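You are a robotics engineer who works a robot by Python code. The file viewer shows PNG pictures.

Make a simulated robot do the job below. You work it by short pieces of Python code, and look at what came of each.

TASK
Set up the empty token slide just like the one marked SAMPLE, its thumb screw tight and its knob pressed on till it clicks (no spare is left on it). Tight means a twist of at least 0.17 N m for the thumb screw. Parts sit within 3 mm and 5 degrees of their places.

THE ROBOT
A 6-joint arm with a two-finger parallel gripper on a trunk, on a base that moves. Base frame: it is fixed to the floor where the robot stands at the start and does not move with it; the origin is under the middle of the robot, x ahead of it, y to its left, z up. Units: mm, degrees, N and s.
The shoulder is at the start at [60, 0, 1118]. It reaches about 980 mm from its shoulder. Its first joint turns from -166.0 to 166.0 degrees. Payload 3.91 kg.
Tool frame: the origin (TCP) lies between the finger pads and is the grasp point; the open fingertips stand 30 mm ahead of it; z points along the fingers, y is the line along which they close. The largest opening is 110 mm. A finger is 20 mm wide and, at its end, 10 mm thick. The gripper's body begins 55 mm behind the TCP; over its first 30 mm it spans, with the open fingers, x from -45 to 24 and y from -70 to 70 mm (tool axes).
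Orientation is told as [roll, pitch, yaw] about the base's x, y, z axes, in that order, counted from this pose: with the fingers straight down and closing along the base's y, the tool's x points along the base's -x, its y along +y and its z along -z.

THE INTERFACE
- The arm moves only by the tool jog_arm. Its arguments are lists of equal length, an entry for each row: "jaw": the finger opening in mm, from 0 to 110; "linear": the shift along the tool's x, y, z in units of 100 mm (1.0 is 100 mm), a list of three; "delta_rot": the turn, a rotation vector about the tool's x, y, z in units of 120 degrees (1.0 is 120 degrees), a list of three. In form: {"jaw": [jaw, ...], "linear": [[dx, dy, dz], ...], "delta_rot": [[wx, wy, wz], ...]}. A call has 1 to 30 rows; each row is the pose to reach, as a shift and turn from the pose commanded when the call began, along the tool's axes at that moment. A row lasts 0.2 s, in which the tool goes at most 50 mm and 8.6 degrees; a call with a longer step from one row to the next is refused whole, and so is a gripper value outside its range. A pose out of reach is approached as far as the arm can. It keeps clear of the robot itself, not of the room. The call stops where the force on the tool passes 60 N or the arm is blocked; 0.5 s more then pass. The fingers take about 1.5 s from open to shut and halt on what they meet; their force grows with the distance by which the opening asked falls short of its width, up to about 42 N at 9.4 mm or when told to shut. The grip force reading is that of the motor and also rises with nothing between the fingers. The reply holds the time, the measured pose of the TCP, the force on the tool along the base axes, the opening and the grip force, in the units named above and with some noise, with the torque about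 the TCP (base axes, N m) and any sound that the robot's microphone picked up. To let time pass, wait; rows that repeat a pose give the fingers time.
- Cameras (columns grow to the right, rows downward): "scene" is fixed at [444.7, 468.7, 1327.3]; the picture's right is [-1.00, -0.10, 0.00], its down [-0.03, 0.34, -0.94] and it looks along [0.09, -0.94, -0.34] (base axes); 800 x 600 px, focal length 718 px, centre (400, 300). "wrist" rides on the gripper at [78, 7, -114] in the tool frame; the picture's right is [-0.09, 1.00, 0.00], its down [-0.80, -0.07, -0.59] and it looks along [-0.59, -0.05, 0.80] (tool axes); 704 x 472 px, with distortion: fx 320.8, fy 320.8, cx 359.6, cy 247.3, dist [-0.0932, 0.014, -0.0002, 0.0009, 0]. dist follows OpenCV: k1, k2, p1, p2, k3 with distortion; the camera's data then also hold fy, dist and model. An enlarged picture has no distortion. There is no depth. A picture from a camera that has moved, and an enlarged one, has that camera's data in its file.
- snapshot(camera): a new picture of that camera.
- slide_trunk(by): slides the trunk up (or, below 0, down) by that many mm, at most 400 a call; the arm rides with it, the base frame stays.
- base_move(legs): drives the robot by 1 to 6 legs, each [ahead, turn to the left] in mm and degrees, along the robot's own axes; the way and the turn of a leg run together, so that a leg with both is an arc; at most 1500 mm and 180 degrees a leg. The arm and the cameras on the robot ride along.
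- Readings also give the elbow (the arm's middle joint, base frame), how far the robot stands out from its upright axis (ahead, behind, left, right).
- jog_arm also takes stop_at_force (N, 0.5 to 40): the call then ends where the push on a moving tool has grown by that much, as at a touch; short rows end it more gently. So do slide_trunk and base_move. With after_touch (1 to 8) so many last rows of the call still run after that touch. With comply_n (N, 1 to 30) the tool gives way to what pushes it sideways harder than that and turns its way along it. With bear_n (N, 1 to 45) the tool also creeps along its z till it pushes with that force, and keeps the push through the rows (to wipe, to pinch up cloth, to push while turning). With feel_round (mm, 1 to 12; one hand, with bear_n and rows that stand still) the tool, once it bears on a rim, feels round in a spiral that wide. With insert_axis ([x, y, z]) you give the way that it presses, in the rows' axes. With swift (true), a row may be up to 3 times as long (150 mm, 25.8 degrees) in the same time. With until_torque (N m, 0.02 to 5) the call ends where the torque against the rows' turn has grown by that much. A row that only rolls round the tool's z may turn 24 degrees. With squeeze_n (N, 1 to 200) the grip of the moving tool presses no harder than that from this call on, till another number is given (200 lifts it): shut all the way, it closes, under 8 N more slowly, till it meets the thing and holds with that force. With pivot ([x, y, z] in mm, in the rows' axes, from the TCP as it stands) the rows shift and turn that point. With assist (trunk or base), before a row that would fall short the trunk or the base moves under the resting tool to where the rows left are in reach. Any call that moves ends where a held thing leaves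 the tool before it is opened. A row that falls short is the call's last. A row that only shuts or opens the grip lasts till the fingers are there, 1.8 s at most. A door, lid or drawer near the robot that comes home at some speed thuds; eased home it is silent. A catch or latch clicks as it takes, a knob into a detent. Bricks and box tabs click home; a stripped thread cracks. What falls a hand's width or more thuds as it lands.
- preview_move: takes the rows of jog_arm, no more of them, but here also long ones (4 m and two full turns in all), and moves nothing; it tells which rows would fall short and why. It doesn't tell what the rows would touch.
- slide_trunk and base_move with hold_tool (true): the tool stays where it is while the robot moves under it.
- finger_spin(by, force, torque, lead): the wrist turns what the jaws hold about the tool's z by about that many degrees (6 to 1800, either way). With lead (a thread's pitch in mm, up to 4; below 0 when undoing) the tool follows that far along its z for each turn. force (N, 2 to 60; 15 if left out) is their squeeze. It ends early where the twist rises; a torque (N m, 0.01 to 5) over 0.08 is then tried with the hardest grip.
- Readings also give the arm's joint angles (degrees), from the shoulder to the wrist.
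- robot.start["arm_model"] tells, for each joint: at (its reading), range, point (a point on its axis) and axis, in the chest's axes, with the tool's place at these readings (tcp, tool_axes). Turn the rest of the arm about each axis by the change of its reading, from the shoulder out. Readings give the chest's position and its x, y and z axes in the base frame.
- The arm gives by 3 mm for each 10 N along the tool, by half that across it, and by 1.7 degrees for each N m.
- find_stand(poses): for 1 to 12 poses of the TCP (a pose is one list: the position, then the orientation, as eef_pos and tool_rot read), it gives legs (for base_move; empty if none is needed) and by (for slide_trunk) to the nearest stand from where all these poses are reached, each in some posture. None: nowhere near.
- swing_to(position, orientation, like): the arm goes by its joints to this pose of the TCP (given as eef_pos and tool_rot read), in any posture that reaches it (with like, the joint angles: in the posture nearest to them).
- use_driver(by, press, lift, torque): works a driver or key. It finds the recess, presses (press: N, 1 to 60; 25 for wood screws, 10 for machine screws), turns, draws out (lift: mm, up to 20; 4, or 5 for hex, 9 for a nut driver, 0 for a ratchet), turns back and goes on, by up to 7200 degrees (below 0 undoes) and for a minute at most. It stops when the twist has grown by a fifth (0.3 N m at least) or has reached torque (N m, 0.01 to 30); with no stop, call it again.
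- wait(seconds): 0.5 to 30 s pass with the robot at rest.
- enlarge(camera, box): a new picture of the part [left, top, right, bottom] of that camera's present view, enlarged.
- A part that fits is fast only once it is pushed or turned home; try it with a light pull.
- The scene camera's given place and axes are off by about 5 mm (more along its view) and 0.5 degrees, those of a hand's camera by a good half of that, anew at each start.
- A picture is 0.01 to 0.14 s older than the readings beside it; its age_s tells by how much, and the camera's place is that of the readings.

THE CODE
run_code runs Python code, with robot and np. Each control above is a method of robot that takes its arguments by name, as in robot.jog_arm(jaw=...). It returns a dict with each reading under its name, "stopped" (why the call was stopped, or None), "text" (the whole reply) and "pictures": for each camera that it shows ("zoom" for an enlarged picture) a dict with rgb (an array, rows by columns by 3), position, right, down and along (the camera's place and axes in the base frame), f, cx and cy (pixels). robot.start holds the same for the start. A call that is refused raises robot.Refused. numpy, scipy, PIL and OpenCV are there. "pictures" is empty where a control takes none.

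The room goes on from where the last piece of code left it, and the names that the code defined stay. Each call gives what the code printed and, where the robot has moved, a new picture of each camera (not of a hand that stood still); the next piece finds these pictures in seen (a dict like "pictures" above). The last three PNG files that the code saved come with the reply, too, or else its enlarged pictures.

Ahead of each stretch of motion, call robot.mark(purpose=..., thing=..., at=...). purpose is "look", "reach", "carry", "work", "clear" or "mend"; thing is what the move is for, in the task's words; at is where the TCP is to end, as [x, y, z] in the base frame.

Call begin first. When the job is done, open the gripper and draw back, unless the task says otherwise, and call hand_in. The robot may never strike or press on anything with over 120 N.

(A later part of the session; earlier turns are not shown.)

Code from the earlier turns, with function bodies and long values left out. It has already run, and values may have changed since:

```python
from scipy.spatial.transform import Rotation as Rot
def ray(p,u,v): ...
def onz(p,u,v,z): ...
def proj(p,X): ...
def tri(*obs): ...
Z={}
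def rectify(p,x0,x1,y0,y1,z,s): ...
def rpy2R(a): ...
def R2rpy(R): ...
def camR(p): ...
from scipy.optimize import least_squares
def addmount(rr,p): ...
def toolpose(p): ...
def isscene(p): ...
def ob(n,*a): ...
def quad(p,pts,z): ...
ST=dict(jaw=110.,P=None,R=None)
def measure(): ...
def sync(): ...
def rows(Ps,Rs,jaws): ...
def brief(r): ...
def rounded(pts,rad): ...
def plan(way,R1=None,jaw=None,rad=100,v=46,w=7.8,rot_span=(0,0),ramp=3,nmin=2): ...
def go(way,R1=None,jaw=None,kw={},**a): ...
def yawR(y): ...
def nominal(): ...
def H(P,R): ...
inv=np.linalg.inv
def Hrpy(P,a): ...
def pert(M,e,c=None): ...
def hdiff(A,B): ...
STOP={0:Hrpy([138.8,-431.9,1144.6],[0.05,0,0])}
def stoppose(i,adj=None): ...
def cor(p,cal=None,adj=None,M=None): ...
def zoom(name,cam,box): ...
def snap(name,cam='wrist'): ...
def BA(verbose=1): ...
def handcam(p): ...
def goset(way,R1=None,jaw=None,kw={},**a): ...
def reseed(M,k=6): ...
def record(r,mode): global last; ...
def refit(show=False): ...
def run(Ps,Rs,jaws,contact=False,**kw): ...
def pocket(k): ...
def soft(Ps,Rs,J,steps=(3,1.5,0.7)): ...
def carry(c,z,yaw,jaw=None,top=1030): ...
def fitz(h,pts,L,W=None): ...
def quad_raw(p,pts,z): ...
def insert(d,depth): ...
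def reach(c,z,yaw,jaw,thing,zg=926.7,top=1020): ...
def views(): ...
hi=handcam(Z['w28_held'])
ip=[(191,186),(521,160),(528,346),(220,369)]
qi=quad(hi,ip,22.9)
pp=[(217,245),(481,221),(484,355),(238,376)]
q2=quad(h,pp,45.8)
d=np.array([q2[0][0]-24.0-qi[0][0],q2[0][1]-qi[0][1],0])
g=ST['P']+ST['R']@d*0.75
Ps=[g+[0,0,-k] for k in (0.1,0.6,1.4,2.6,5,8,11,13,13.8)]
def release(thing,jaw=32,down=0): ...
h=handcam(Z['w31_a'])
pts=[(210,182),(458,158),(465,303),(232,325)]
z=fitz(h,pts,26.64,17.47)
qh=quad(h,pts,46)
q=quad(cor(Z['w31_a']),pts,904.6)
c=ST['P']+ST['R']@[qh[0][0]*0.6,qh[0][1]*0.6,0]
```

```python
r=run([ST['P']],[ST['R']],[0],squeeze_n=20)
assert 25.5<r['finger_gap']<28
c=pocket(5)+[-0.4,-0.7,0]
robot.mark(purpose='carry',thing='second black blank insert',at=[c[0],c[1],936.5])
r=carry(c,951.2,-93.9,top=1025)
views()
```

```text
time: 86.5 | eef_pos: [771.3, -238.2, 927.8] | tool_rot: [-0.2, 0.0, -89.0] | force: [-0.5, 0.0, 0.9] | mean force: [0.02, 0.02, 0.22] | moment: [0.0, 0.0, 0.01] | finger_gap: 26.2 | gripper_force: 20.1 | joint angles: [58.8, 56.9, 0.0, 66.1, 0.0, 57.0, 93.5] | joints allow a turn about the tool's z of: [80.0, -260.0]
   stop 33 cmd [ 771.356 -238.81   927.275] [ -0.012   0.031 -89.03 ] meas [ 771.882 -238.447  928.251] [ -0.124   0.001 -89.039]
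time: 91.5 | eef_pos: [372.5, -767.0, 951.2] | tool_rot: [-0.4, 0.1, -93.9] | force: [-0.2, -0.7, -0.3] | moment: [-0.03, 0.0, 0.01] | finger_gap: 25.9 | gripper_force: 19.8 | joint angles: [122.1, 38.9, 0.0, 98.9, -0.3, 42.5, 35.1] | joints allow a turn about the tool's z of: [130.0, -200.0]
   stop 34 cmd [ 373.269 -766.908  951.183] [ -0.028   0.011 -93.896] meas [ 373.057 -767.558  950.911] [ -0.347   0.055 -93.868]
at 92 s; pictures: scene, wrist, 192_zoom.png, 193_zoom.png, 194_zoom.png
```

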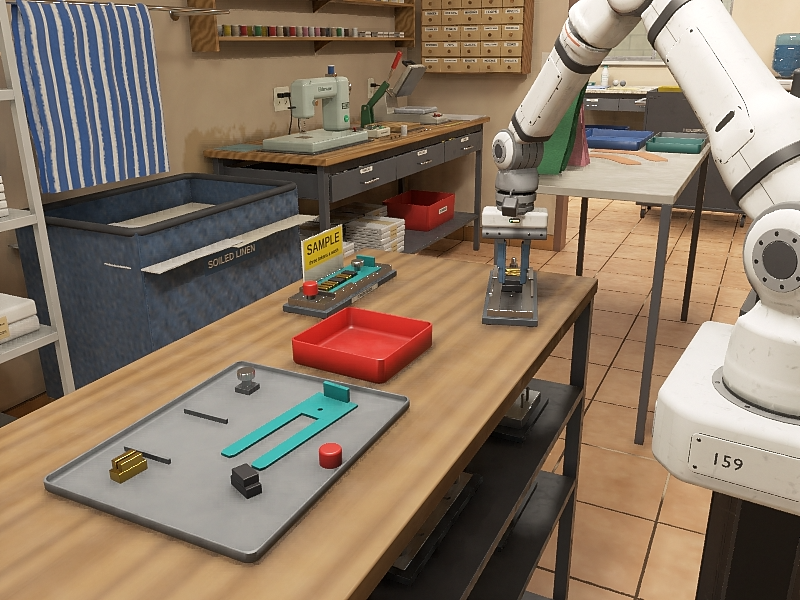

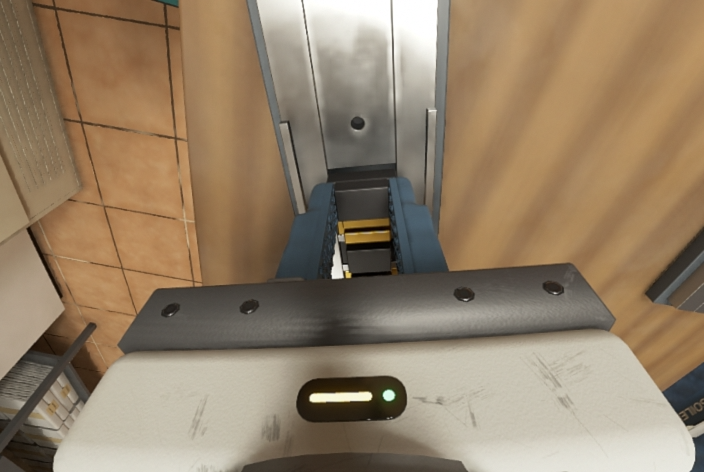

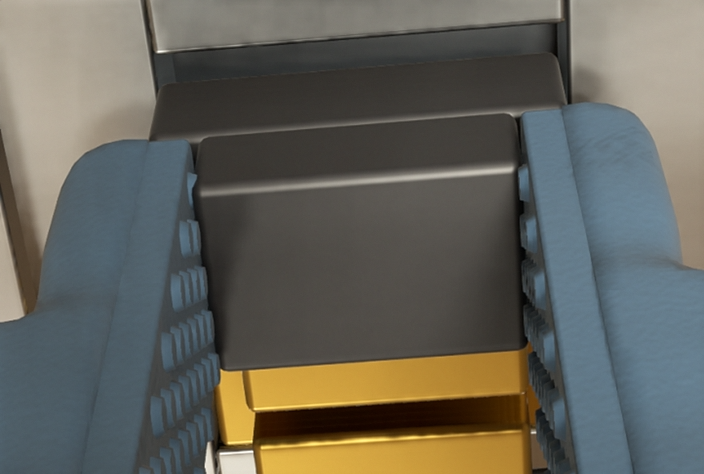

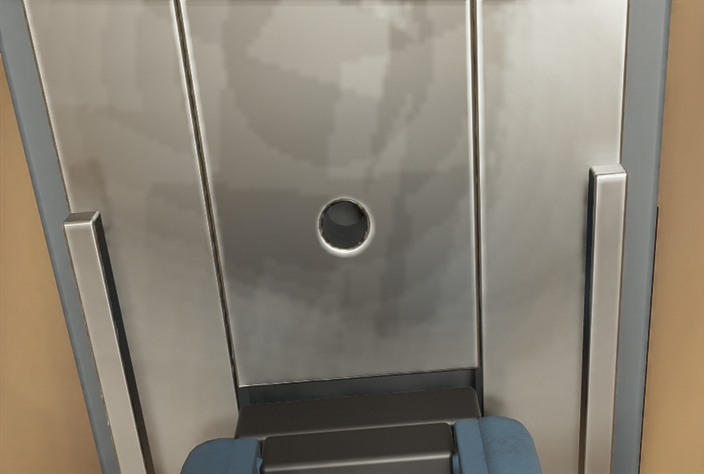

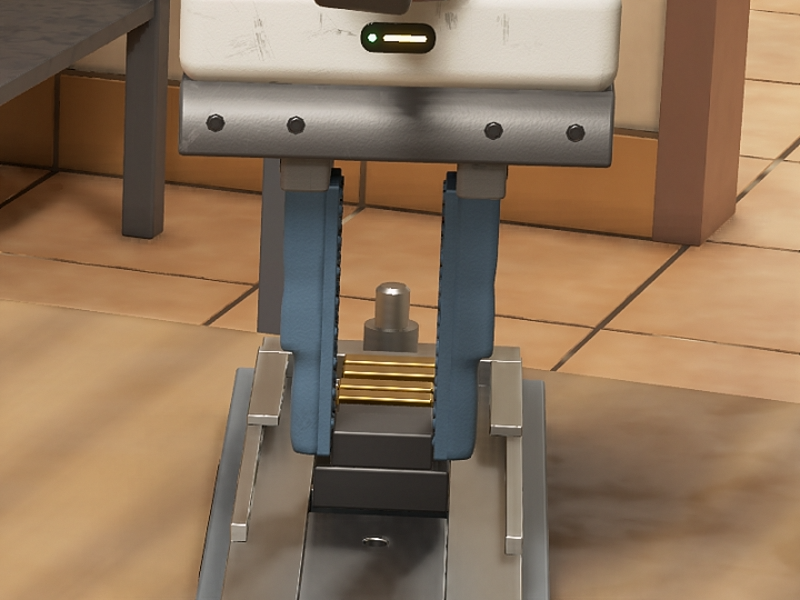

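```python
hi=handcam(Z['w34_held']);ip=[(194,192),(520,165),(527,348),(221,372)];print(fitz(hi,ip,26.5,17.35));qi=quad(hi,ip,23.3);print(qi)
h=handcam(Z['w34_a']);e1,e2=onz(h,237,388,46.5),onz(h,481,368,46.5);print(e1,e2,onz(hi,153,55,46.5),onz(hi,568,21,46.5));m=(e1+e2)/2
print(onz(hi,160,85,45.2),onz(hi,557,51,45.2))
d=np.array([m[0]-9.65-qi[0][0],m[1]-qi[0][1],0]);print(d)
assert np.linalg.norm(d)<2
g=ST['P']+ST['R']@d*0.65
Ps=[g+[0,0,-k] for k in (0.2,0.8,2,4.5,8,11,12.7,13.5)]
r=run(Ps,[ST['R']]*len(Ps),[0]*len(Ps),stop_at_force=5,contact=True)
zoom('w35_a','wrist',[265,105,455,233]);zoom('s35','scene',[455,215,575,305])
```

```text
24.627979547512012
(array([-0.281,  0.058, 23.3  ]), np.float64(26.29), np.float64(89.71), np.float64(17.13), np.float64(-179.94))
[ 10.538 -18.049  46.5  ] [10.491 19.006 46.5  ] [ 10.572 -18.12   46.5  ] [10.523 19.091 46.5  ]
[  8.228 -17.723  45.2  ] [ 8.354 17.958 45.2  ]
[1.145 0.42  0.   ]
time: 93.3 | eef_pos: [373.4, -766.7, 939.9] | tool_rot: [-0.3, 0.0, -93.9] | force: [-0.1, 0.2, 3.3] | moment: [0.0, 0.0, -0.03] | finger_gap: 25.9 | gripper_force: 20.4 | joint angles: [122.1, 40.0, 0.0, 99.3, -0.3, 40.9, 35.2] | joints allow a turn about the tool's z of: [130.0, -200.0]
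   stop 35 cmd [ 373.592 -766.184  937.683] [ -0.028   0.011 -93.896] meas [ 373.875 -765.97   938.627] [ -0.239   0.025 -93.905]
at 93 s; pictures: scene, wrist, 198_zoom.png, 199_zoom.png
```

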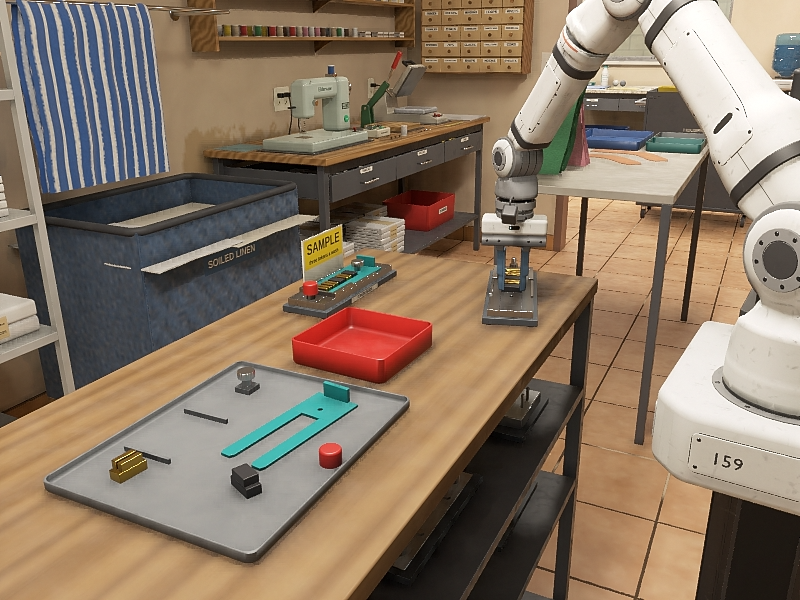

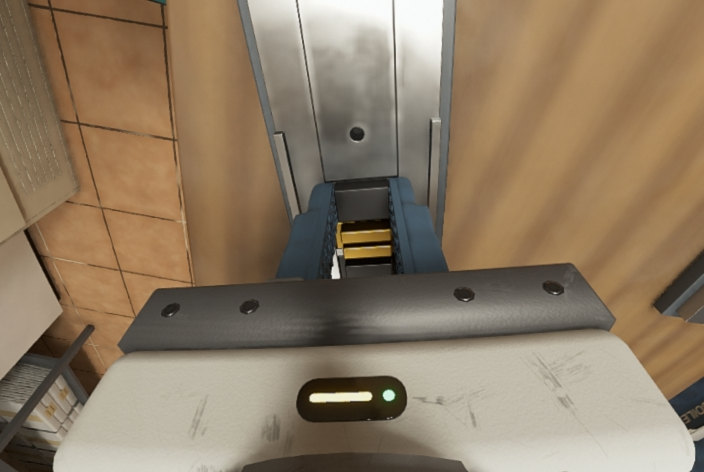

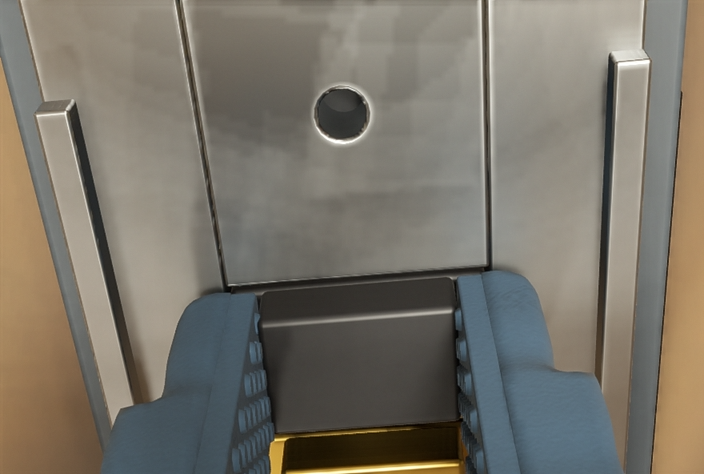

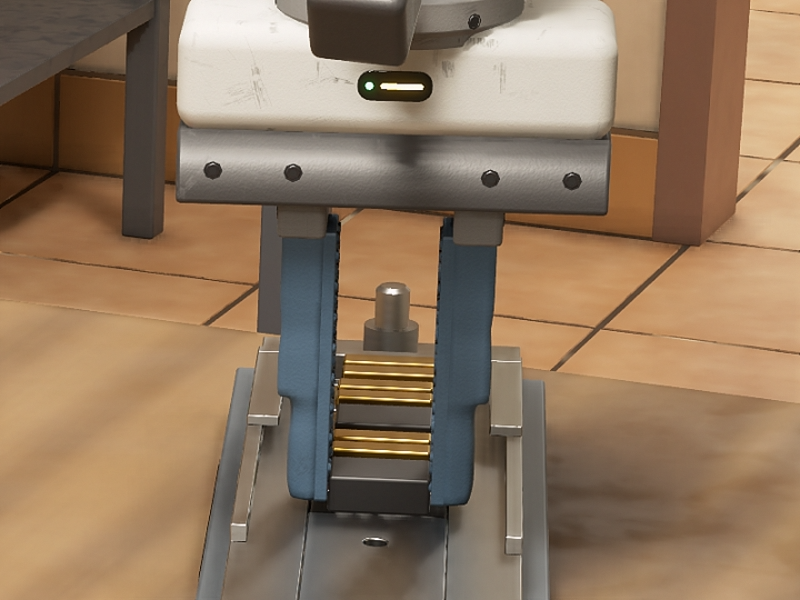

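```python
for n,uv in dict(hole=(340.5,200),seam1=(131,51),in2=(250,79),in1=(432,123),seam2=(544,150),corner=(159,326),corner2=(514,400)).items(): ob(n,('w18_fork',*uv))
ob('tabRF',('w18_fork',180,383),('w2_fork',75,211));ob('tabRR',('w18_fork',183,407),('w2_fork',42,209));ob('tabFF',('w18_fork',414,430),('w2_fork',199,400));ob('tabFR',('w18_fork',412,452),('w2_fork',169,397))
for n,a,b in [('t1',(123,113),(276,166)),('t2',(147,72),(308,181)),('t3',(255,115),(316,242)),('t4',(277,170),(289,254)),('t5',(499,258),(302,372)),('t6',(534,225),(334,387)),('t7',(630,263),(339,436)),('t8',(635,313),(313,443))]: ob(n,('w31_tips',*a),('w2_tips',*b))
ob('shole',('w21_hole',347.5,51),('w24_hole',356.5,49),('w28_a',332,49.5),('w30_a',332.5,76.5),('w34_a',344.5,224),('w35_a',342,113),('empty',408,342))
ob('railLo',('w21_hole',37,40),('w24_hole',66,37),('w28_a',22,46),('w30_a',129,73),('w34_a',63,226),('w35_a',35,116),('empty',555,338))
ob('railLi',('w34_a',93,223),('w35_a',68,112),('w28_a',55,43),('w30_a',152,71))
ob('railRi',('w30_a',513,33),('w34_a',596,176),('w35_a',616,62));ob('railRo',('w30_a',537,31),('w34_a',627,173),('w35_a',651,60),('empty',264,324))
ob('r4L',('w21_a',196,190),('w21_hole',264,409),('w24_hole',277,387),('w28_a',238,376),('w30_a',271,297),('empty',482,295));ob('r4R',('w21_a',461,165),('w21_hole',502,386),('w24_hole',501,365),('w28_a',484,355),('w30_a',435,282),('empty',344,289))
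ob('r3L',('w21_a',223,358));ob('r3R',('w21_a',467,337))
ob('e5L',('w21_hole',240,267),('w24_hole',254,252),('w28_a',217,245),('w30_a',258,207),('w34_a',237,388),('w35_a',226,288));ob('e5R',('w21_hole',497,240),('w24_hole',496,226),('w28_a',481,221),('w30_a',432,190),('w34_a',481,368),('w35_a',490,266))
ob('pin',('w8_pin',359.5,360))
P=BA(0)
# slide frame
so=P['shole'].copy();su=(P['r1L']+P['r1R'])/2-(P['e5L']+P['e5R'])/2;su[2]=0;su/=np.linalg.norm(su);sv=np.cross([0,0,1],su)
print('slide',so,np.degrees(np.arctan2(su[1],su[0])))
for n in P:
    if n[0] in 'rlpe' or n[:2] in('bo','sh'):print(n,np.array([(P[n]-so)@su,(P[n]-so)@sv,P[n][2]]).round(2))
fo=P['hole'].copy();fu=np.mean([P[f't{i}'] for i in range(1,9)],0)-fo;fu[2]=0;fu/=np.linalg.norm(fu);fv=np.cross([0,0,1],fu)
print('fork',fo,np.degrees(np.arctan2(fu[1],fu[0])))
for n in P:
    if n[0] in 'ti' or n[:2] in('co','se'):print(n,np.array([(P[n]-fo)@fu,(P[n]-fo)@fv,P[n][2]]).round(2))
a=cor(Z['w11_a'])
for uv in [(243,397),(480,378),(607,368)]:
    X=onz(a,*uv,912.4);print('endwall',(X-so)@su,(X-so)@sv)
zoom('s_lip','scene',[488,264,540,303])
```

```text
w [-0.13   2.082 -0.316 -0.037 -0.372 -0.146] [0.252 0.468 0.544 0.124 0.079 0.063]
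s [-0.899 -1.691 -1.814  0.162 -0.417  0.425] [1.373 1.872 1.496 0.103 0.069 0.107]
fing [ 9.748  0.723 30.251] rms 0.5060358105487165 max 3.4496833514153353
adj 0 [ 0.19 -0.2   0.52 -0.07 -0.05 -0.01]
adj 1 [-0.49  0.09 -0.35  0.01  0.04  0.05]
adj 2 [-0.47  0.01  0.3  -0.01  0.03 -0.02]
adj 3 [-0. -0.  0. -0.  0.  0.]
adj 4 [ 0.28  0.19 -0.41  0.11  0.   -0.07]
adj 5 [ 1.5   0.46  0.24 -0.06  0.01  0.12]
adj 6 [ 0. -0. -0. -0. -0.  0.]
adj 7 [-0.91 -0.52  0.37 -0.01  0.02  0.03]
adj 8 [ 0.64 -0.5  -0.39 -0.   -0.01  0.05]
adj 18 [-1.25 -0.46 -0.28 -0.03 -0.03 -0.07]
adj 21 [ 1.4  -0.55  0.45 -0.   -0.01 -0.07]
adj 24 [ 0.79  0.08 -0.35 -0.01 -0.01 -0.04]
adj 28 [-0.43  1.35 -0.47  0.01  0.01  0.01]
adj 30 [ 0.19  1.73 -0.    0.02 -0.    0.05]
adj 31 [-0.08 -0.28  0.09 -0.01  0.    0.  ]
adj 34 [-0.37 -0.42 -0.03 -0.01  0.   -0.02]
adj 35 [-0.48  0.02  0.03  0.01 -0.   -0.04]
slide [ 375.643 -734.337  904.721] -93.84407451259558
pin [168.61  -0.53 925.5 ]
bodyc1 [184.16 -38.06 903.66]
bodyc2 [185.8   37.84 903.53]
lipend [ 80.12 -37.99 912.54]
r0L [138.12 -18.61 904.  ]
r0R [138.34  18.22 903.81]
r1L [113.88 -18.43 904.81]
r1R [114.07  18.3  904.53]
r2L [ 89.9  -18.4  904.54]
r2R [ 90.01  18.28 904.26]
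r3L [ 65.77 -18.38 904.67]
r3R [ 65.92  18.28 904.57]
lipLi [ 80.41 -29.26 912.18]
lipRi [ 80.34  29.   912.25]
lipRo [ 80.62  37.91 912.09]
shole [  0.     0.   904.72]
railLo [ -4.52 -37.83 909.6 ]
railLi [ -4.4  -33.74 909.04]
railRi [ -4.43  33.65 909.51]
railRo [ -4.4   37.82 909.45]
r4L [ 41.95 -18.32 904.5 ]
r4R [ 41.97  18.33 904.45]
e5L [ 22.74 -18.49 904.23]
e5R [ 22.73  18.37 904.25]
fork [ 634.455 -332.183  886.312] 62.35922769852918
corner [-36.87  33.08 886.37]
in1 [ 18.96 -14.5  885.96]
in2 [ 19.29  14.34 886.42]
corner2 [-37.3  -33.09 886.05]
seam1 [ 18.93  32.94 886.22]
seam2 [ 18.69 -32.97 886.05]
tabRF [-31.34  19.87 906.14]
tabRR [-36.87  19.75 906.21]
tabFF [-31.38 -19.96 906.34]
tabFR [-36.91 -19.8  906.32]
t1 [135.4   32.85 886.14]
t2 [141.46  30.4  886.07]
t3 [141.55  17.49 886.4 ]
t4 [135.72  14.22 886.39]
t5 [135.16 -14.18 886.23]
t6 [141.37 -17.55 886.2 ]
t7 [141.42 -30.43 886.61]
t8 [135.25 -32.81 886.98]
endwall 140.76434741841015 -21.951390654125824
endwall 140.65494412802747 17.08251983388061
endwall 140.63018496404965 37.60282031822571
at 93 s; pictures: 201_zoom.png
```

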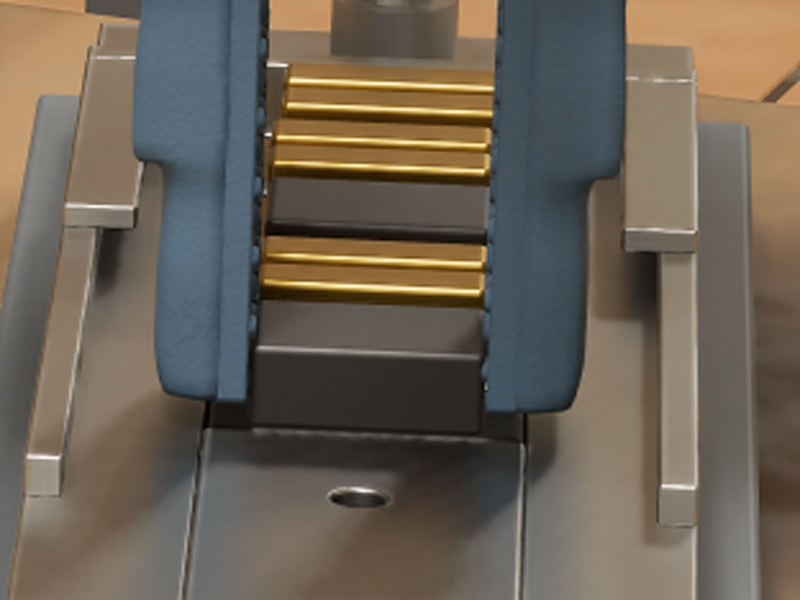

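```python
release('second black blank insert')
zoom('w36_a','wrist',[255,95,465,275])
tab=fo-34.1*fu
r=reach(tab,950,-27.64,24,'teal fork plate',zg=918.8,top=1015)
snap('W37');zoom('w37_a','wrist',[300,110,480,231]);zoom('s37','scene',[450,245,570,335])
```

```text
time: 94.7 | eef_pos: [371.7, -765.3, 965.0] | tool_rot: [-0.3, 0.1, -93.9] | force: [0.0, -0.3, -0.4] | moment: [0.03, 0.0, -0.03] | finger_gap: 32.0 | gripper_force: 0.1 | joint angles: [122.1, 37.4, 0.0, 99.1, -0.2, 43.7, 35.1] | joints allow a turn about the tool's z of: [130.0, -200.0]
   stop 36 cmd [ 373.382 -766.132  965.536] [ -0.077   0.026 -93.895] meas [ 372.488 -765.923  965.083] [ -0.265   0.073 -93.894]
time: 98.3 | eef_pos: [616.6, -361.1, 953.6] | tool_rot: [0.1, -0.2, -27.7] | force: [-0.7, 0.0, 0.1] | moment: [0.02, 0.0, 0.04] | finger_gap: 23.6 | gripper_force: 0.1 | joint angles: [70.6, 36.3, 0.0, 103.7, 0.0, 39.7, 20.2] | joints allow a turn about the tool's z of: [150.0, -190.0]
   stop 37 cmd [ 618.325 -361.977  950.875] [  0.054  -0.053 -27.615] meas [ 617.664 -360.296  953.357] [  0.077  -0.253 -27.706]
at 98 s; pictures: scene, wrist, 204_zoom.png, 208_zoom.png, 209_zoom.png
```

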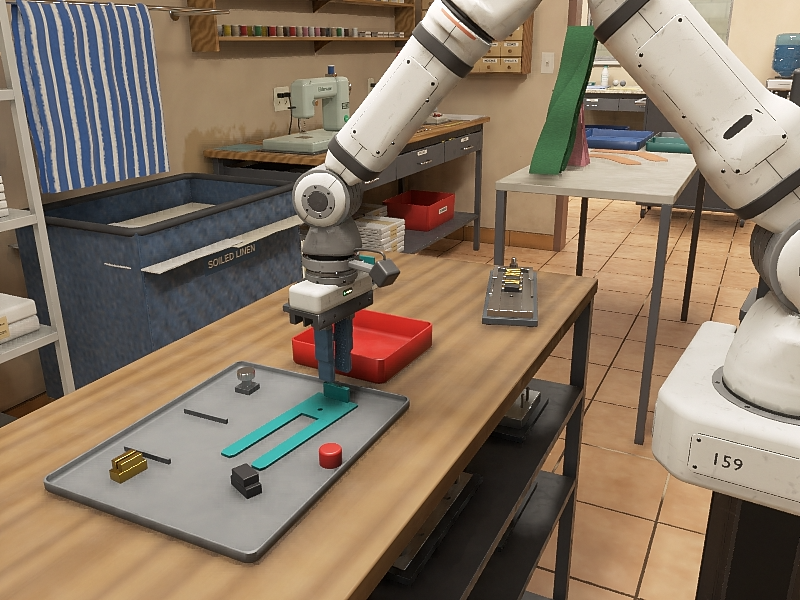

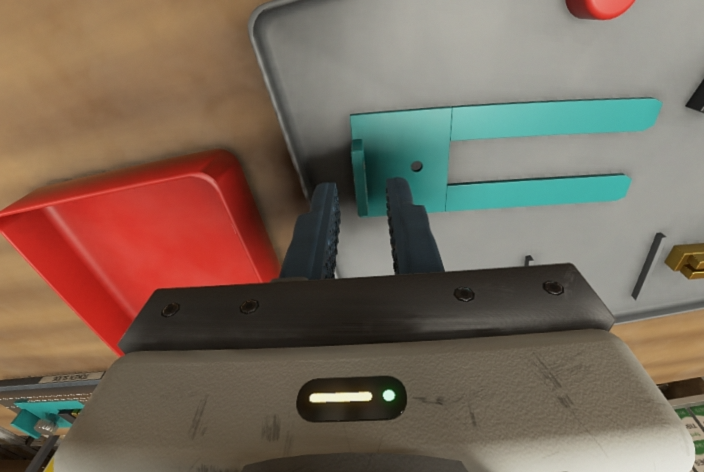

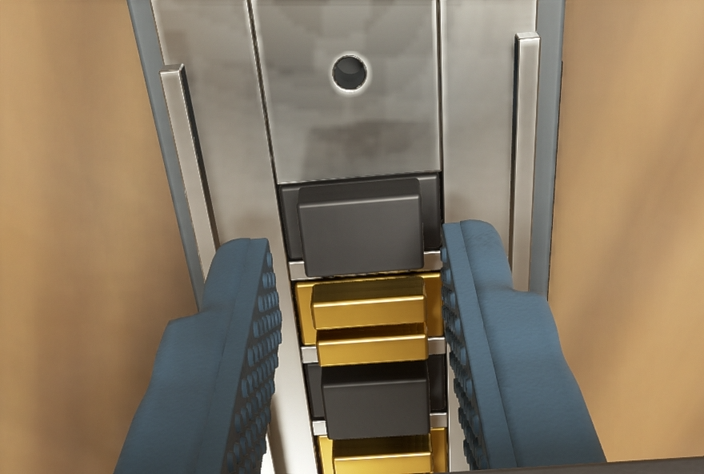

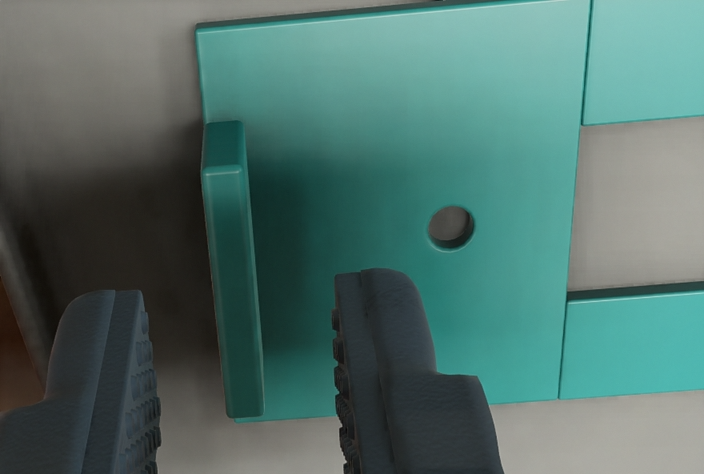

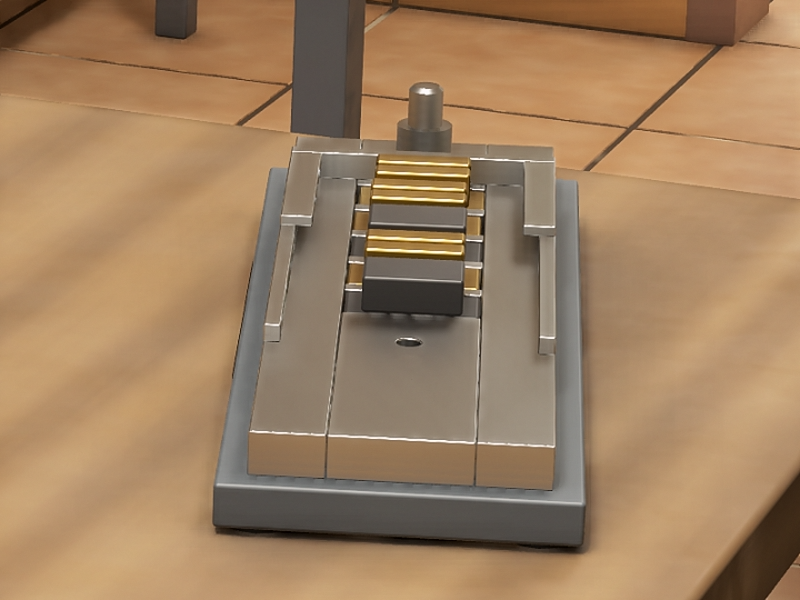

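```python
FORK=dict(hole=(0,0,0),corner=(-37,33,0),corner2=(-37,-33,0),in1=(19,-14.3,0),in2=(19,14.3,0),seam1=(18.9,33,0),seam2=(18.9,-33,0),tabRF=(-31.3,19.9,20),tabRR=(-36.9,19.9,20),tabFF=(-31.3,-19.9,20),tabFR=(-36.9,-19.9,20),t1=(135.4,32.9,0),t2=(141.5,30.4,0),t3=(141.5,17.5,0),t4=(135.4,14.25,0),t5=(135.4,-14.25,0),t6=(141.5,-17.5,0),t7=(141.5,-30.4,0),t8=(135.4,-32.9,0))
MF=H(fo,np.stack([fu,fv,[0,0,1]],1));MS=H(np.r_[so[:2],904.5],np.stack([su,sv,[0,0,1]],1))
def fitmodel(model,obs,M0,sig=(5,5,5,2,2,2)):
    cams={v:handcam(Z[v]) for v in {o[0] for o in obs}}
    def f(e):
        M=pert(M0,e)
        return np.concatenate([proj(cams[v],(M@np.r_[model[n],1])[:3])[0]-[a,b] for v,n,a,b in obs]+[e/np.array(sig)])
    s=least_squares(f,np.zeros(6));print('  res',s.fun[:-6].round(1),'sd',np.sqrt(np.diag(np.linalg.inv(s.jac.T@s.jac))).round(2));return pert(M0,s.x)
def showM(M): print('  ',M[:3,3].round(2),Rot.from_matrix(M[:3,:3]).as_euler('xyz',degrees=True).round(2))
Mh=fitmodel(FORK,[('w37_a',n,*uv) for n,uv in dict(hole=(451.5,228),corner=(195,29),corner2=(235,423),in2=(582,126),in1=(566,302),seam2=(559,400),tabRR=(202,172),tabRF=(246,168),tabFF=(265,417),tabFR=(226,419)).items()],inv(H(ST['P'],ST['R']))@MF)
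showM(inv(Mh))
r=go([[tab[0],tab[1],932],[tab[0],tab[1],918.3]],yawR(-27.64),20,v=14,rad=8,ramp=1,rot_span=(0,8))
zoom('w38_a','wrist',[300,110,500,244])
```

```text
res [ 0.4 -0.2  0.6  0.4 -0.3 -0.2  0.5  1.   0.8 -0.8 -1.6 -0.4  0.5 -1.
 -2.3 -0.4 -0.8  0.5  2.2  1.1] sd [0.15 0.06 0.31 0.21 0.22 0.1 ]
   [-33.02   1.65  66.3 ] [179.79   0.95  90.26]
time: 99.4 | eef_pos: [618.6, -362.1, 920.0] | tool_rot: [0.1, -0.2, -27.7] | force: [0.0, 0.0, 0.7] | moment: [0.0, -0.03, -0.01] | finger_gap: 19.6 | gripper_force: 0.1 | joint angles: [70.9, 39.8, 0.0, 103.9, 0.0, 36.1, 20.0] | joints allow a turn about the tool's z of: [150.0, -190.0]
   stop 38 cmd [ 618.654 -362.381  918.816] [  0.031  -0.045 -27.644] meas [ 618.527 -362.288  919.982] [  0.062  -0.234 -27.691]
at 99 s; pictures: scene, wrist, 213_zoom.png
```

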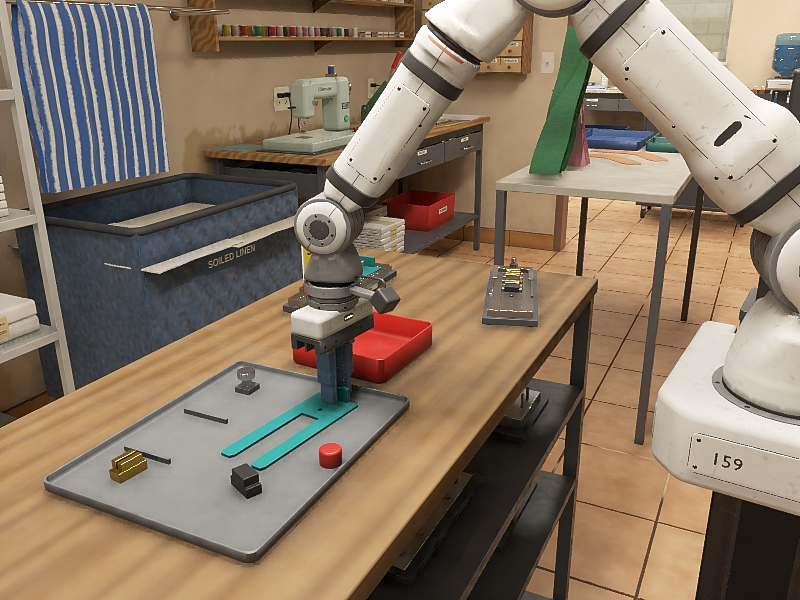

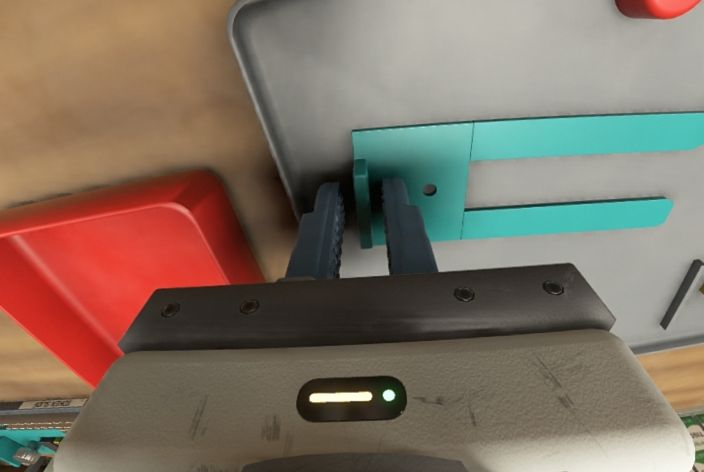

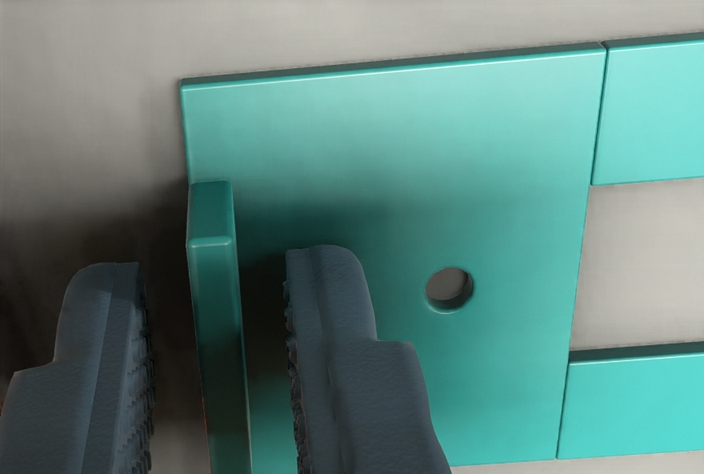

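```python
r=run([ST['P']],[ST['R']],[0],squeeze_n=200)
zoom('w39_a','wrist',[300,110,500,244]);zoom('w39_b','wrist',[520,100,704,240])
assert 3<r['finger_gap']<7
start=so+(-34.1-153)*su
robot.mark(purpose='carry',thing='teal fork plate',at=[float(x) for x in (so-34.1*su)[:2]]+[941])
p0=ST['P'].copy()
r=run([p0+[0,0,k] for k in (5,16,30,40)],[ST['R']]*4,[0]*4)
zoom('w40_a','wrist',[300,110,500,244]);zoom('w40_b','wrist',[520,100,704,240])
```

```text
time: 100.1 | eef_pos: [618.6, -362.3, 919.8] | tool_rot: [0.0, 0.1, -27.6] | force: [0.5, -0.3, 0.5] | mean force: [0.52, 0.15, 0.14] | moment: [-0.02, 0.03, 0.0] | finger_gap: 5.2 | gripper_force: 42.3 | joint angles: [70.9, 39.9, 0.0, 103.6, -0.1, 36.5, 20.1] | joints allow a turn about the tool's z of: [150.0, -190.0]
   stop 39 cmd [ 618.667 -362.364  918.829] [  0.029  -0.033 -27.646] meas [ 618.722 -362.258  918.983] [  0.011   0.025 -27.659]
time: 101.4 | eef_pos: [619.7, -362.7, 959.1] | tool_rot: [-0.1, 0.0, -27.6] | force: [-0.7, 0.3, -1.4] | moment: [-0.04, 0.06, 0.02] | finger_gap: 5.2 | gripper_force: 41.6 | joint angles: [70.8, 36.0, 0.0, 103.0, -0.3, 41.1, 20.3] | joints allow a turn about the tool's z of: [150.0, -190.0]
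   stop 40 cmd [ 618.75  -362.346  958.839] [  0.016  -0.028 -27.651] meas [ 619.154 -362.157  959.27 ] [ -0.12   -0.009 -27.678]
at 101 s; pictures: scene, wrist, 218_zoom.png, 221_zoom.png, 222_zoom.png
```

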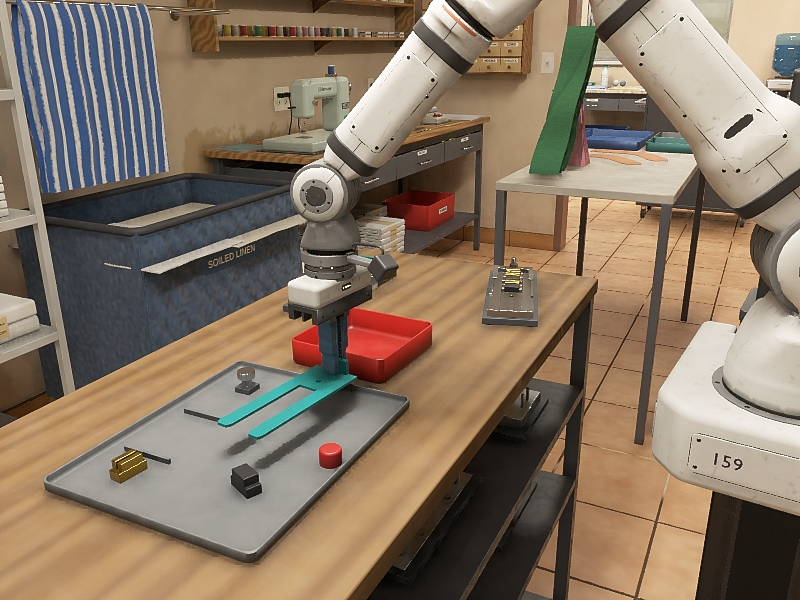

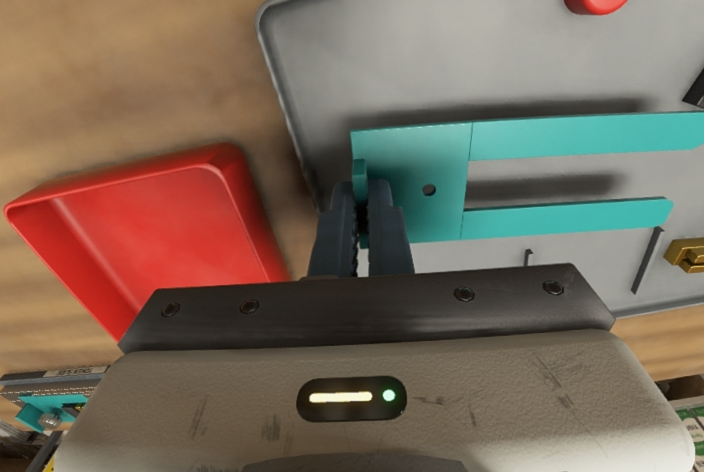

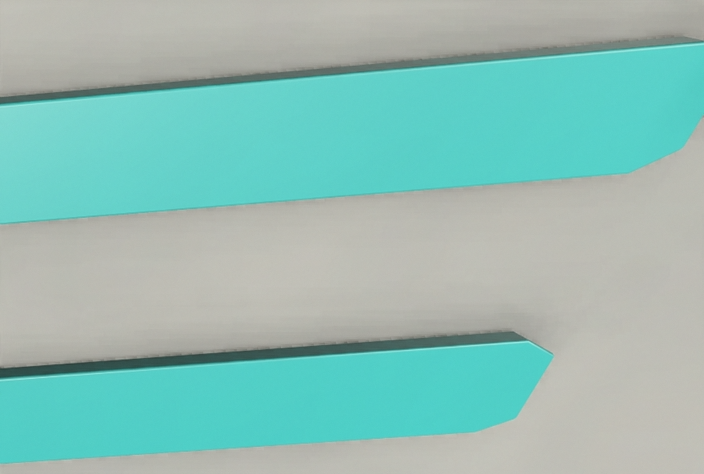

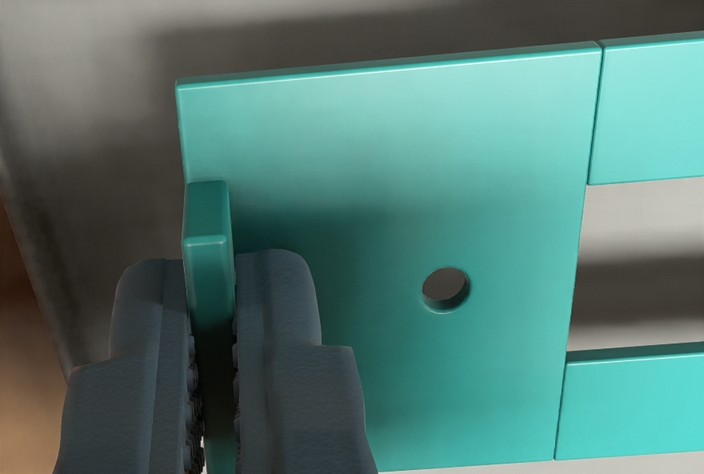

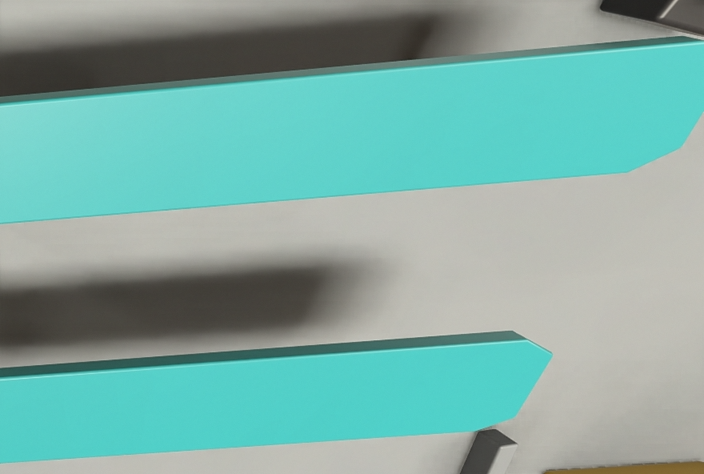

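```python
obs=[('w40_a',n,*uv) for n,uv in dict(hole=(446,290),corner=(175,86),seam1=(602,48),in2=(587,185),in1=(565,364),seam2=(555,460),tabRR=(182,244),tabRF=(229,241)).items()]+[('w40_b',n,*uv) for n,uv in dict(t3=(681,148),t4=(627,172),t5=(526,340),t6=(552,354),t7=(515,418),t8=(476,432)).items()]
M0=inv(STOP[39])@MF
FH=fitmodel(FORK,obs,M0,sig=(3,3,.7,.15,.15,.5));showM(inv(FH));showM(inv(M0))
def forkpose(du,dv,dz,pitch=0,yaw=0):
    # fork hole at slide (du,dv); plate bottom dz over the surface under the tab; pitch>0 nose down about tab
    Rr=Rot.from_euler('yz',[pitch,yaw],degrees=True).as_matrix();piv=np.array([-34.1,0,0])
    M=MS@H(np.array([du,dv,dz+3.6])+piv-Rr@piv,Rr)@inv(FH);return M[:3,3],M[:3,:3]
Pg,Rg=forkpose(-151,0,4,0.3);print(Pg,R2rpy(Rg))
p0=ST['P'].copy()
pl=soft(*plan([[p0[0],p0[1],1025],[Pg[0],Pg[1],1025],Pg+[0,0,11.5]],Rg,rad=70,rot_span=(12,35),w=8.2),steps=(7,3,1.5))
print(len(pl[0]));print(robot.preview_move(**rows(*pl))['text'])
for p_,R_ in zip(pl[0][::2],pl[1][::2]):print(p_.round(0),R2rpy(R_)[2].round(0),(H(p_,R_)@FH@[141.5,0,-3.6,1])[:3].round(0))
```

```text
res [ 0.1  0.3  0.3  1.4  1.   1.  -0.1  2.3  0.4 -0.1 -2.1  1.5  0.8 -1.7
 -1.6 -2.4  0.4  0.5 -0.9  1.5  1.4 -0.7  2.5 -0.7  0.4 -1.6 -2.8 -1.6] sd [0.1  0.06 0.23 0.08 0.1  0.04]
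   [-34.2   -0.06  32.64] [179.82   0.13  90.07]
   [-34.06  -0.02  32.52] [179.97   0.03  90.  ]
[ 387.983 -549.721  944.736] [ -0.119  -0.128 176.229]
26
every row is in reach
[ 619. -362.  971.] -28.0 [ 701. -207.  934.]
[ 617. -364.  996.] -39.0 [ 728. -228.  960.]
[ 597. -380. 1019.] -55.0 [ 742. -280.  982.]
[ 570. -402. 1025.] -72.0 [ 736. -346.  988.]
[ 542. -424. 1025.] -88.0 [ 718. -417.  988.]
[ 515. -447. 1025.] -104.0 [ 685. -488.  988.]
[ 487. -469. 1025.] -120.0 [ 640. -556.  988.]
[ 460. -491. 1025.] -136.0 [ 582. -618.  988.]
[ 432. -514. 1025.] -152.0 [ 515. -669.  987.]
[ 406. -535. 1017.] -168.0 [ 442. -707.  979.]
[ 389. -549.  993.] 177.0 [ 380. -724.  956.]
[ 388. -550.  956.] 176.0 [ 376. -725.  919.]
[ 388. -550.  946.] 176.0 [ 376. -725.  909.]
at 101 s; pictures: scene, wrist
```

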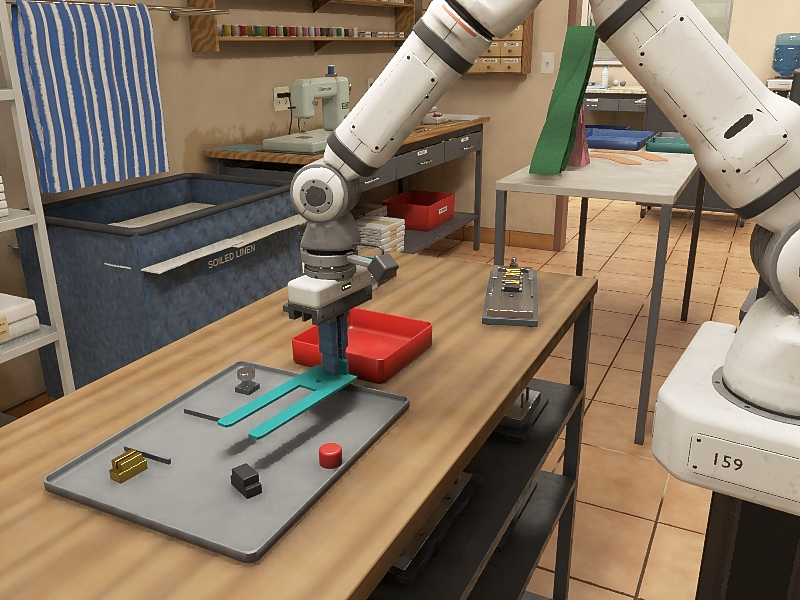

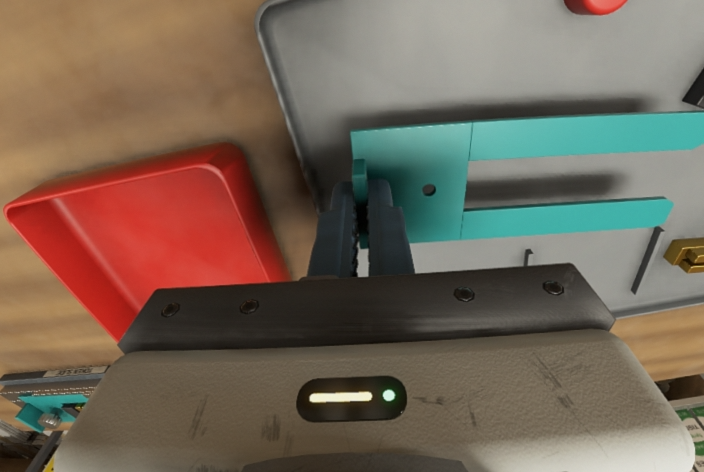

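```python
r=run(*pl)
snap('W41');zoom('w41_b','wrist',[520,100,704,240]);zoom('s41','scene',[455,250,575,340])
```

```text
time: 107.0 | eef_pos: [388.8, -551.2, 944.3] | tool_rot: [0.0, -0.1, 176.5] | force: [0.3, 0.6, -0.8] | moment: [0.03, 0.0, 0.02] | finger_gap: 5.2 | gripper_force: 41.5 | joint angles: [104.0, 24.6, 0.0, 129.4, -0.2, 26.0, 142.9] | joints allow a turn about the tool's z of: [30.0, -310.0]
   stop 41 cmd [ 388.057 -549.921  944.581] [ -0.105  -0.122 176.25 ] meas [ 388.668 -551.362  943.526] [  0.022  -0.107 176.463]
at 107 s; pictures: scene, wrist, 229_zoom.png, 230_zoom.png
```

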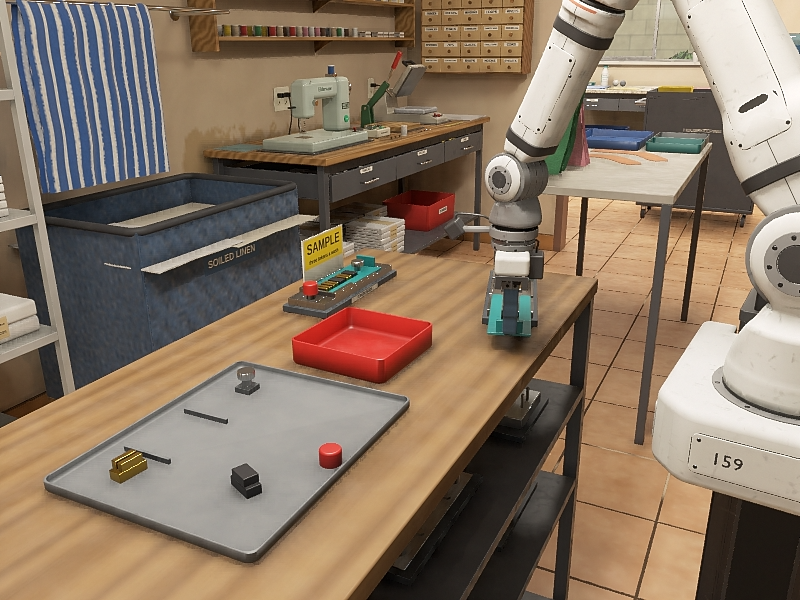

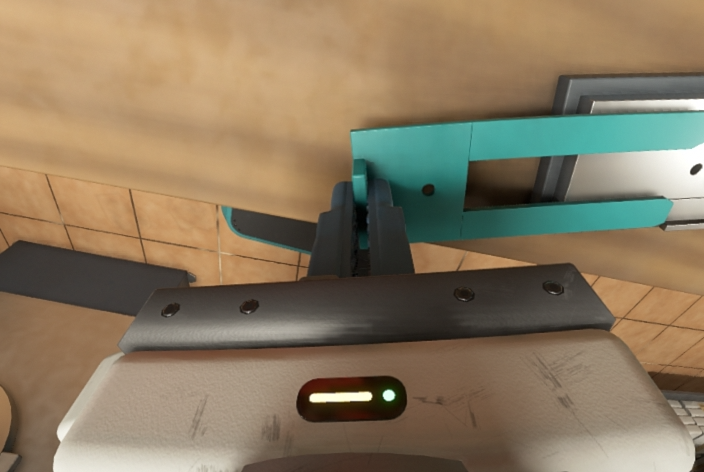

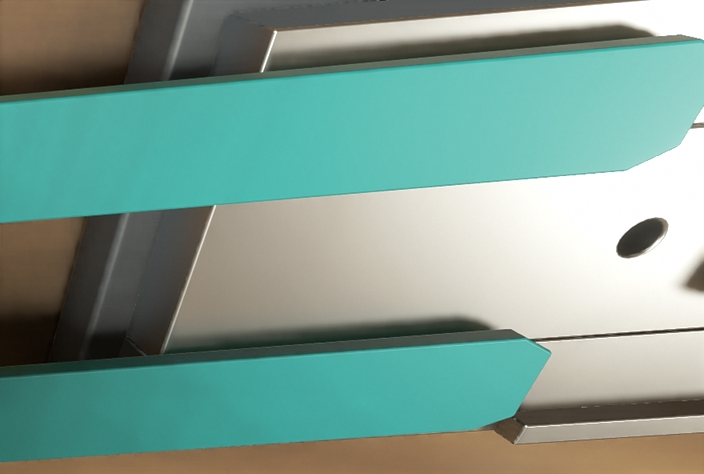

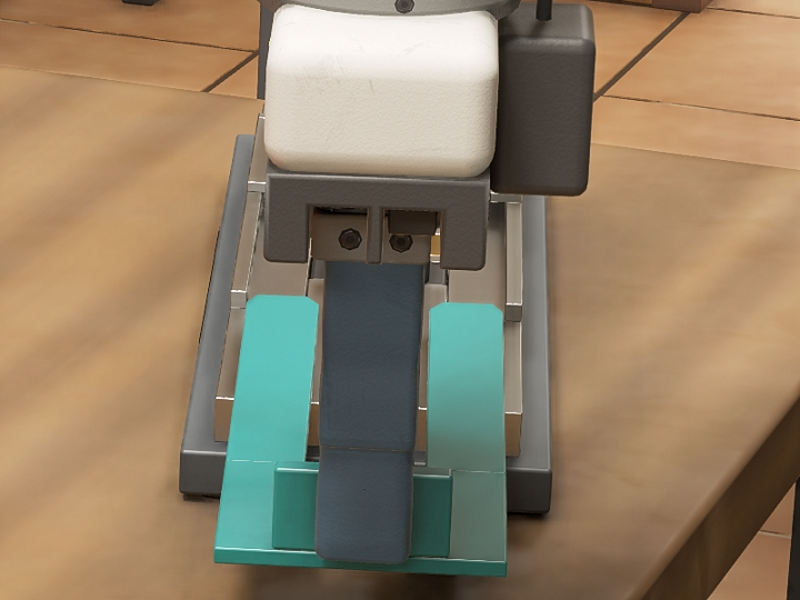

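```python
SL=dict(shole=(0,0,0),railLo=(-4.4,-37.8,5),railLi=(-4.4,-33.7,5),railRi=(-4.4,33.7,5),railRo=(-4.4,37.8,5))
def jointfit(fobs,sobs,Mh0):
    def f(e):
        Mh=pert(Mh0,e[:6]);Mf=Mh@pert(FH,e[6:],np.array([0,0,22.]));out=[]
        for mod,M,obs in ((FORK,Mf,fobs),(SL,MS,sobs)):
            for v,n,a,b in obs: out.append(proj(cor(Z[v],M=Mh),(M@np.r_[mod[n],1])[:3])[0]-[a,b])
        return np.concatenate(out+[e/np.array([1,1,1,.12,.12,.15,.2,.2,.3,.3,.3,.3])])
    s=least_squares(f,np.zeros(12));print('res',s.fun[:-12].round(1),'e',s.x.round(2))
    Mh=pert(Mh0,s.x[:6]);Mf=inv(MS)@Mh@pert(FH,s.x[6:],np.array([0,0,22.]))
    showM(Mf);print('tip bottom',(Mf@[141.5,0,-3.6,1])[:3].round(2),'tab bottom',(Mf@[-34.1,0,-3.6,1])[:3].round(2));return Mf
fobs=[('s41',n,*uv) for n,uv in dict(corner=(215,549),corner2=(507,561),seam1=(225,460),seam2=(505,472),t1=(246,302),t2=(256,295),t3=(307,296),t4=(319,304),t5=(429,310),t6=(441,303),t7=(492,304),t8=(504,313),tabRR=(274,470),tabFR=(453,477)).items()]+[('w41_b',n,*uv) for n,uv in dict(t3=(679,146),t4=(625,170),t5=(525,338),t6=(551,352),t7=(514,416),t8=(475,430)).items()]
sobs=[('w41_b','shole',642,238),('w41_b','railLi',523,425),('w41_b','railLo',513,445)]
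Mf=jointfit(fobs,sobs,Hrpy([388.4,-550.7,944],[-.03,-.11,176.4]))
p=cor(Z['w3_fork']);print(onz(p,118,99,886.3),[onz(p,140,88,z) for z in (882.3,882.8,883.3)])
p=cor(Z['s_lip']);X=(MS@[80.3,-33,0,1])[:3];print([proj(p,X+[0,0,k])[0] for k in (4,4.5,5,5.5,7.8)])
```

```text
res [-1.  -0.8  0.6  0.9  0.5  0.9  0.7  1.1  0.8  0.2  1.3  0.  -0.2  0.9
 -0.3  1.   0.2 -0.8  1.  -0.9  0.1  0.  -2.  -1.   0.4 -1.2 -0.5 -0.3
  0.1  0.4 -1.1  1.4  1.2 -0.4  2.4 -0.3  0.6 -1.  -2.5 -0.9 -4.1  0.8
  3.2  0.9  1.3 -0.7] e [-1.17  0.88  0.2   0.03  0.21  0.13  0.1  -0.21  0.04  0.06 -0.19 -0.06]
   [-151.02   -0.57    6.86] [-0.39  0.28  0.37]
tip bottom [-9.54  0.31  2.56] tab bottom [-185.14   -0.81    3.42]
[ 614.059 -300.021  886.3  ] [array([ 613.98 , -301.071,  882.3  ]), array([ 614.006, -300.371,  882.8  ]), array([ 614.031, -299.671,  883.3  ])]
[array([653.036, 260.288]), array([653.252, 256.351]), array([653.469, 252.413]), array([653.685, 248.474]), array([654.683, 230.342])]
at 107 s; pictures: none, as the robot has not moved
```

```python
robot.mark(purpose='work',thing='teal fork plate',at=[float(x) for x in (so-34.1*su)[:2]]+[941])
base=ST['P']+0.5*sv;Rg=Rot.from_euler('z',-0.25,degrees=True).as_matrix()@ST['R']
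us=[1.5,4,7,10,14,19,24,29,33,37,42,47,52,57,62,67,72,77,81,84]
zs_=[-1.7,-2.7]+[-3.0]*18
Ps=[base+u*su+[0,0,z] for u,z in zip(us,zs_)]
r=run(Ps,[Rg]*len(Ps),[0]*len(Ps),stop_at_force=5,contact=True)
snap('W42');zoom('w42_b','wrist',[520,100,704,240]);zoom('s42','scene',[455,250,575,340])
```

```text
time: 111.3 | eef_pos: [382.6, -635.3, 942.2] | tool_rot: [-0.3, -0.1, 175.7] | force: [-0.4, 1.2, -0.3] | moment: [0.04, -0.04, -0.04] | finger_gap: 5.2 | gripper_force: 42.2 | joint angles: [112.4, 29.9, 0.0, 119.3, -0.1, 30.9, 135.0] | joints allow a turn about the tool's z of: [30.0, -300.0]
   stop 42 cmd [ 382.924 -633.765  941.581] [ -0.105  -0.122 176.   ] meas [ 383.128 -634.573  941.647] [ -0.165  -0.12  175.683]
at 111 s; pictures: scene, wrist, 235_zoom.png, 236_zoom.png
```

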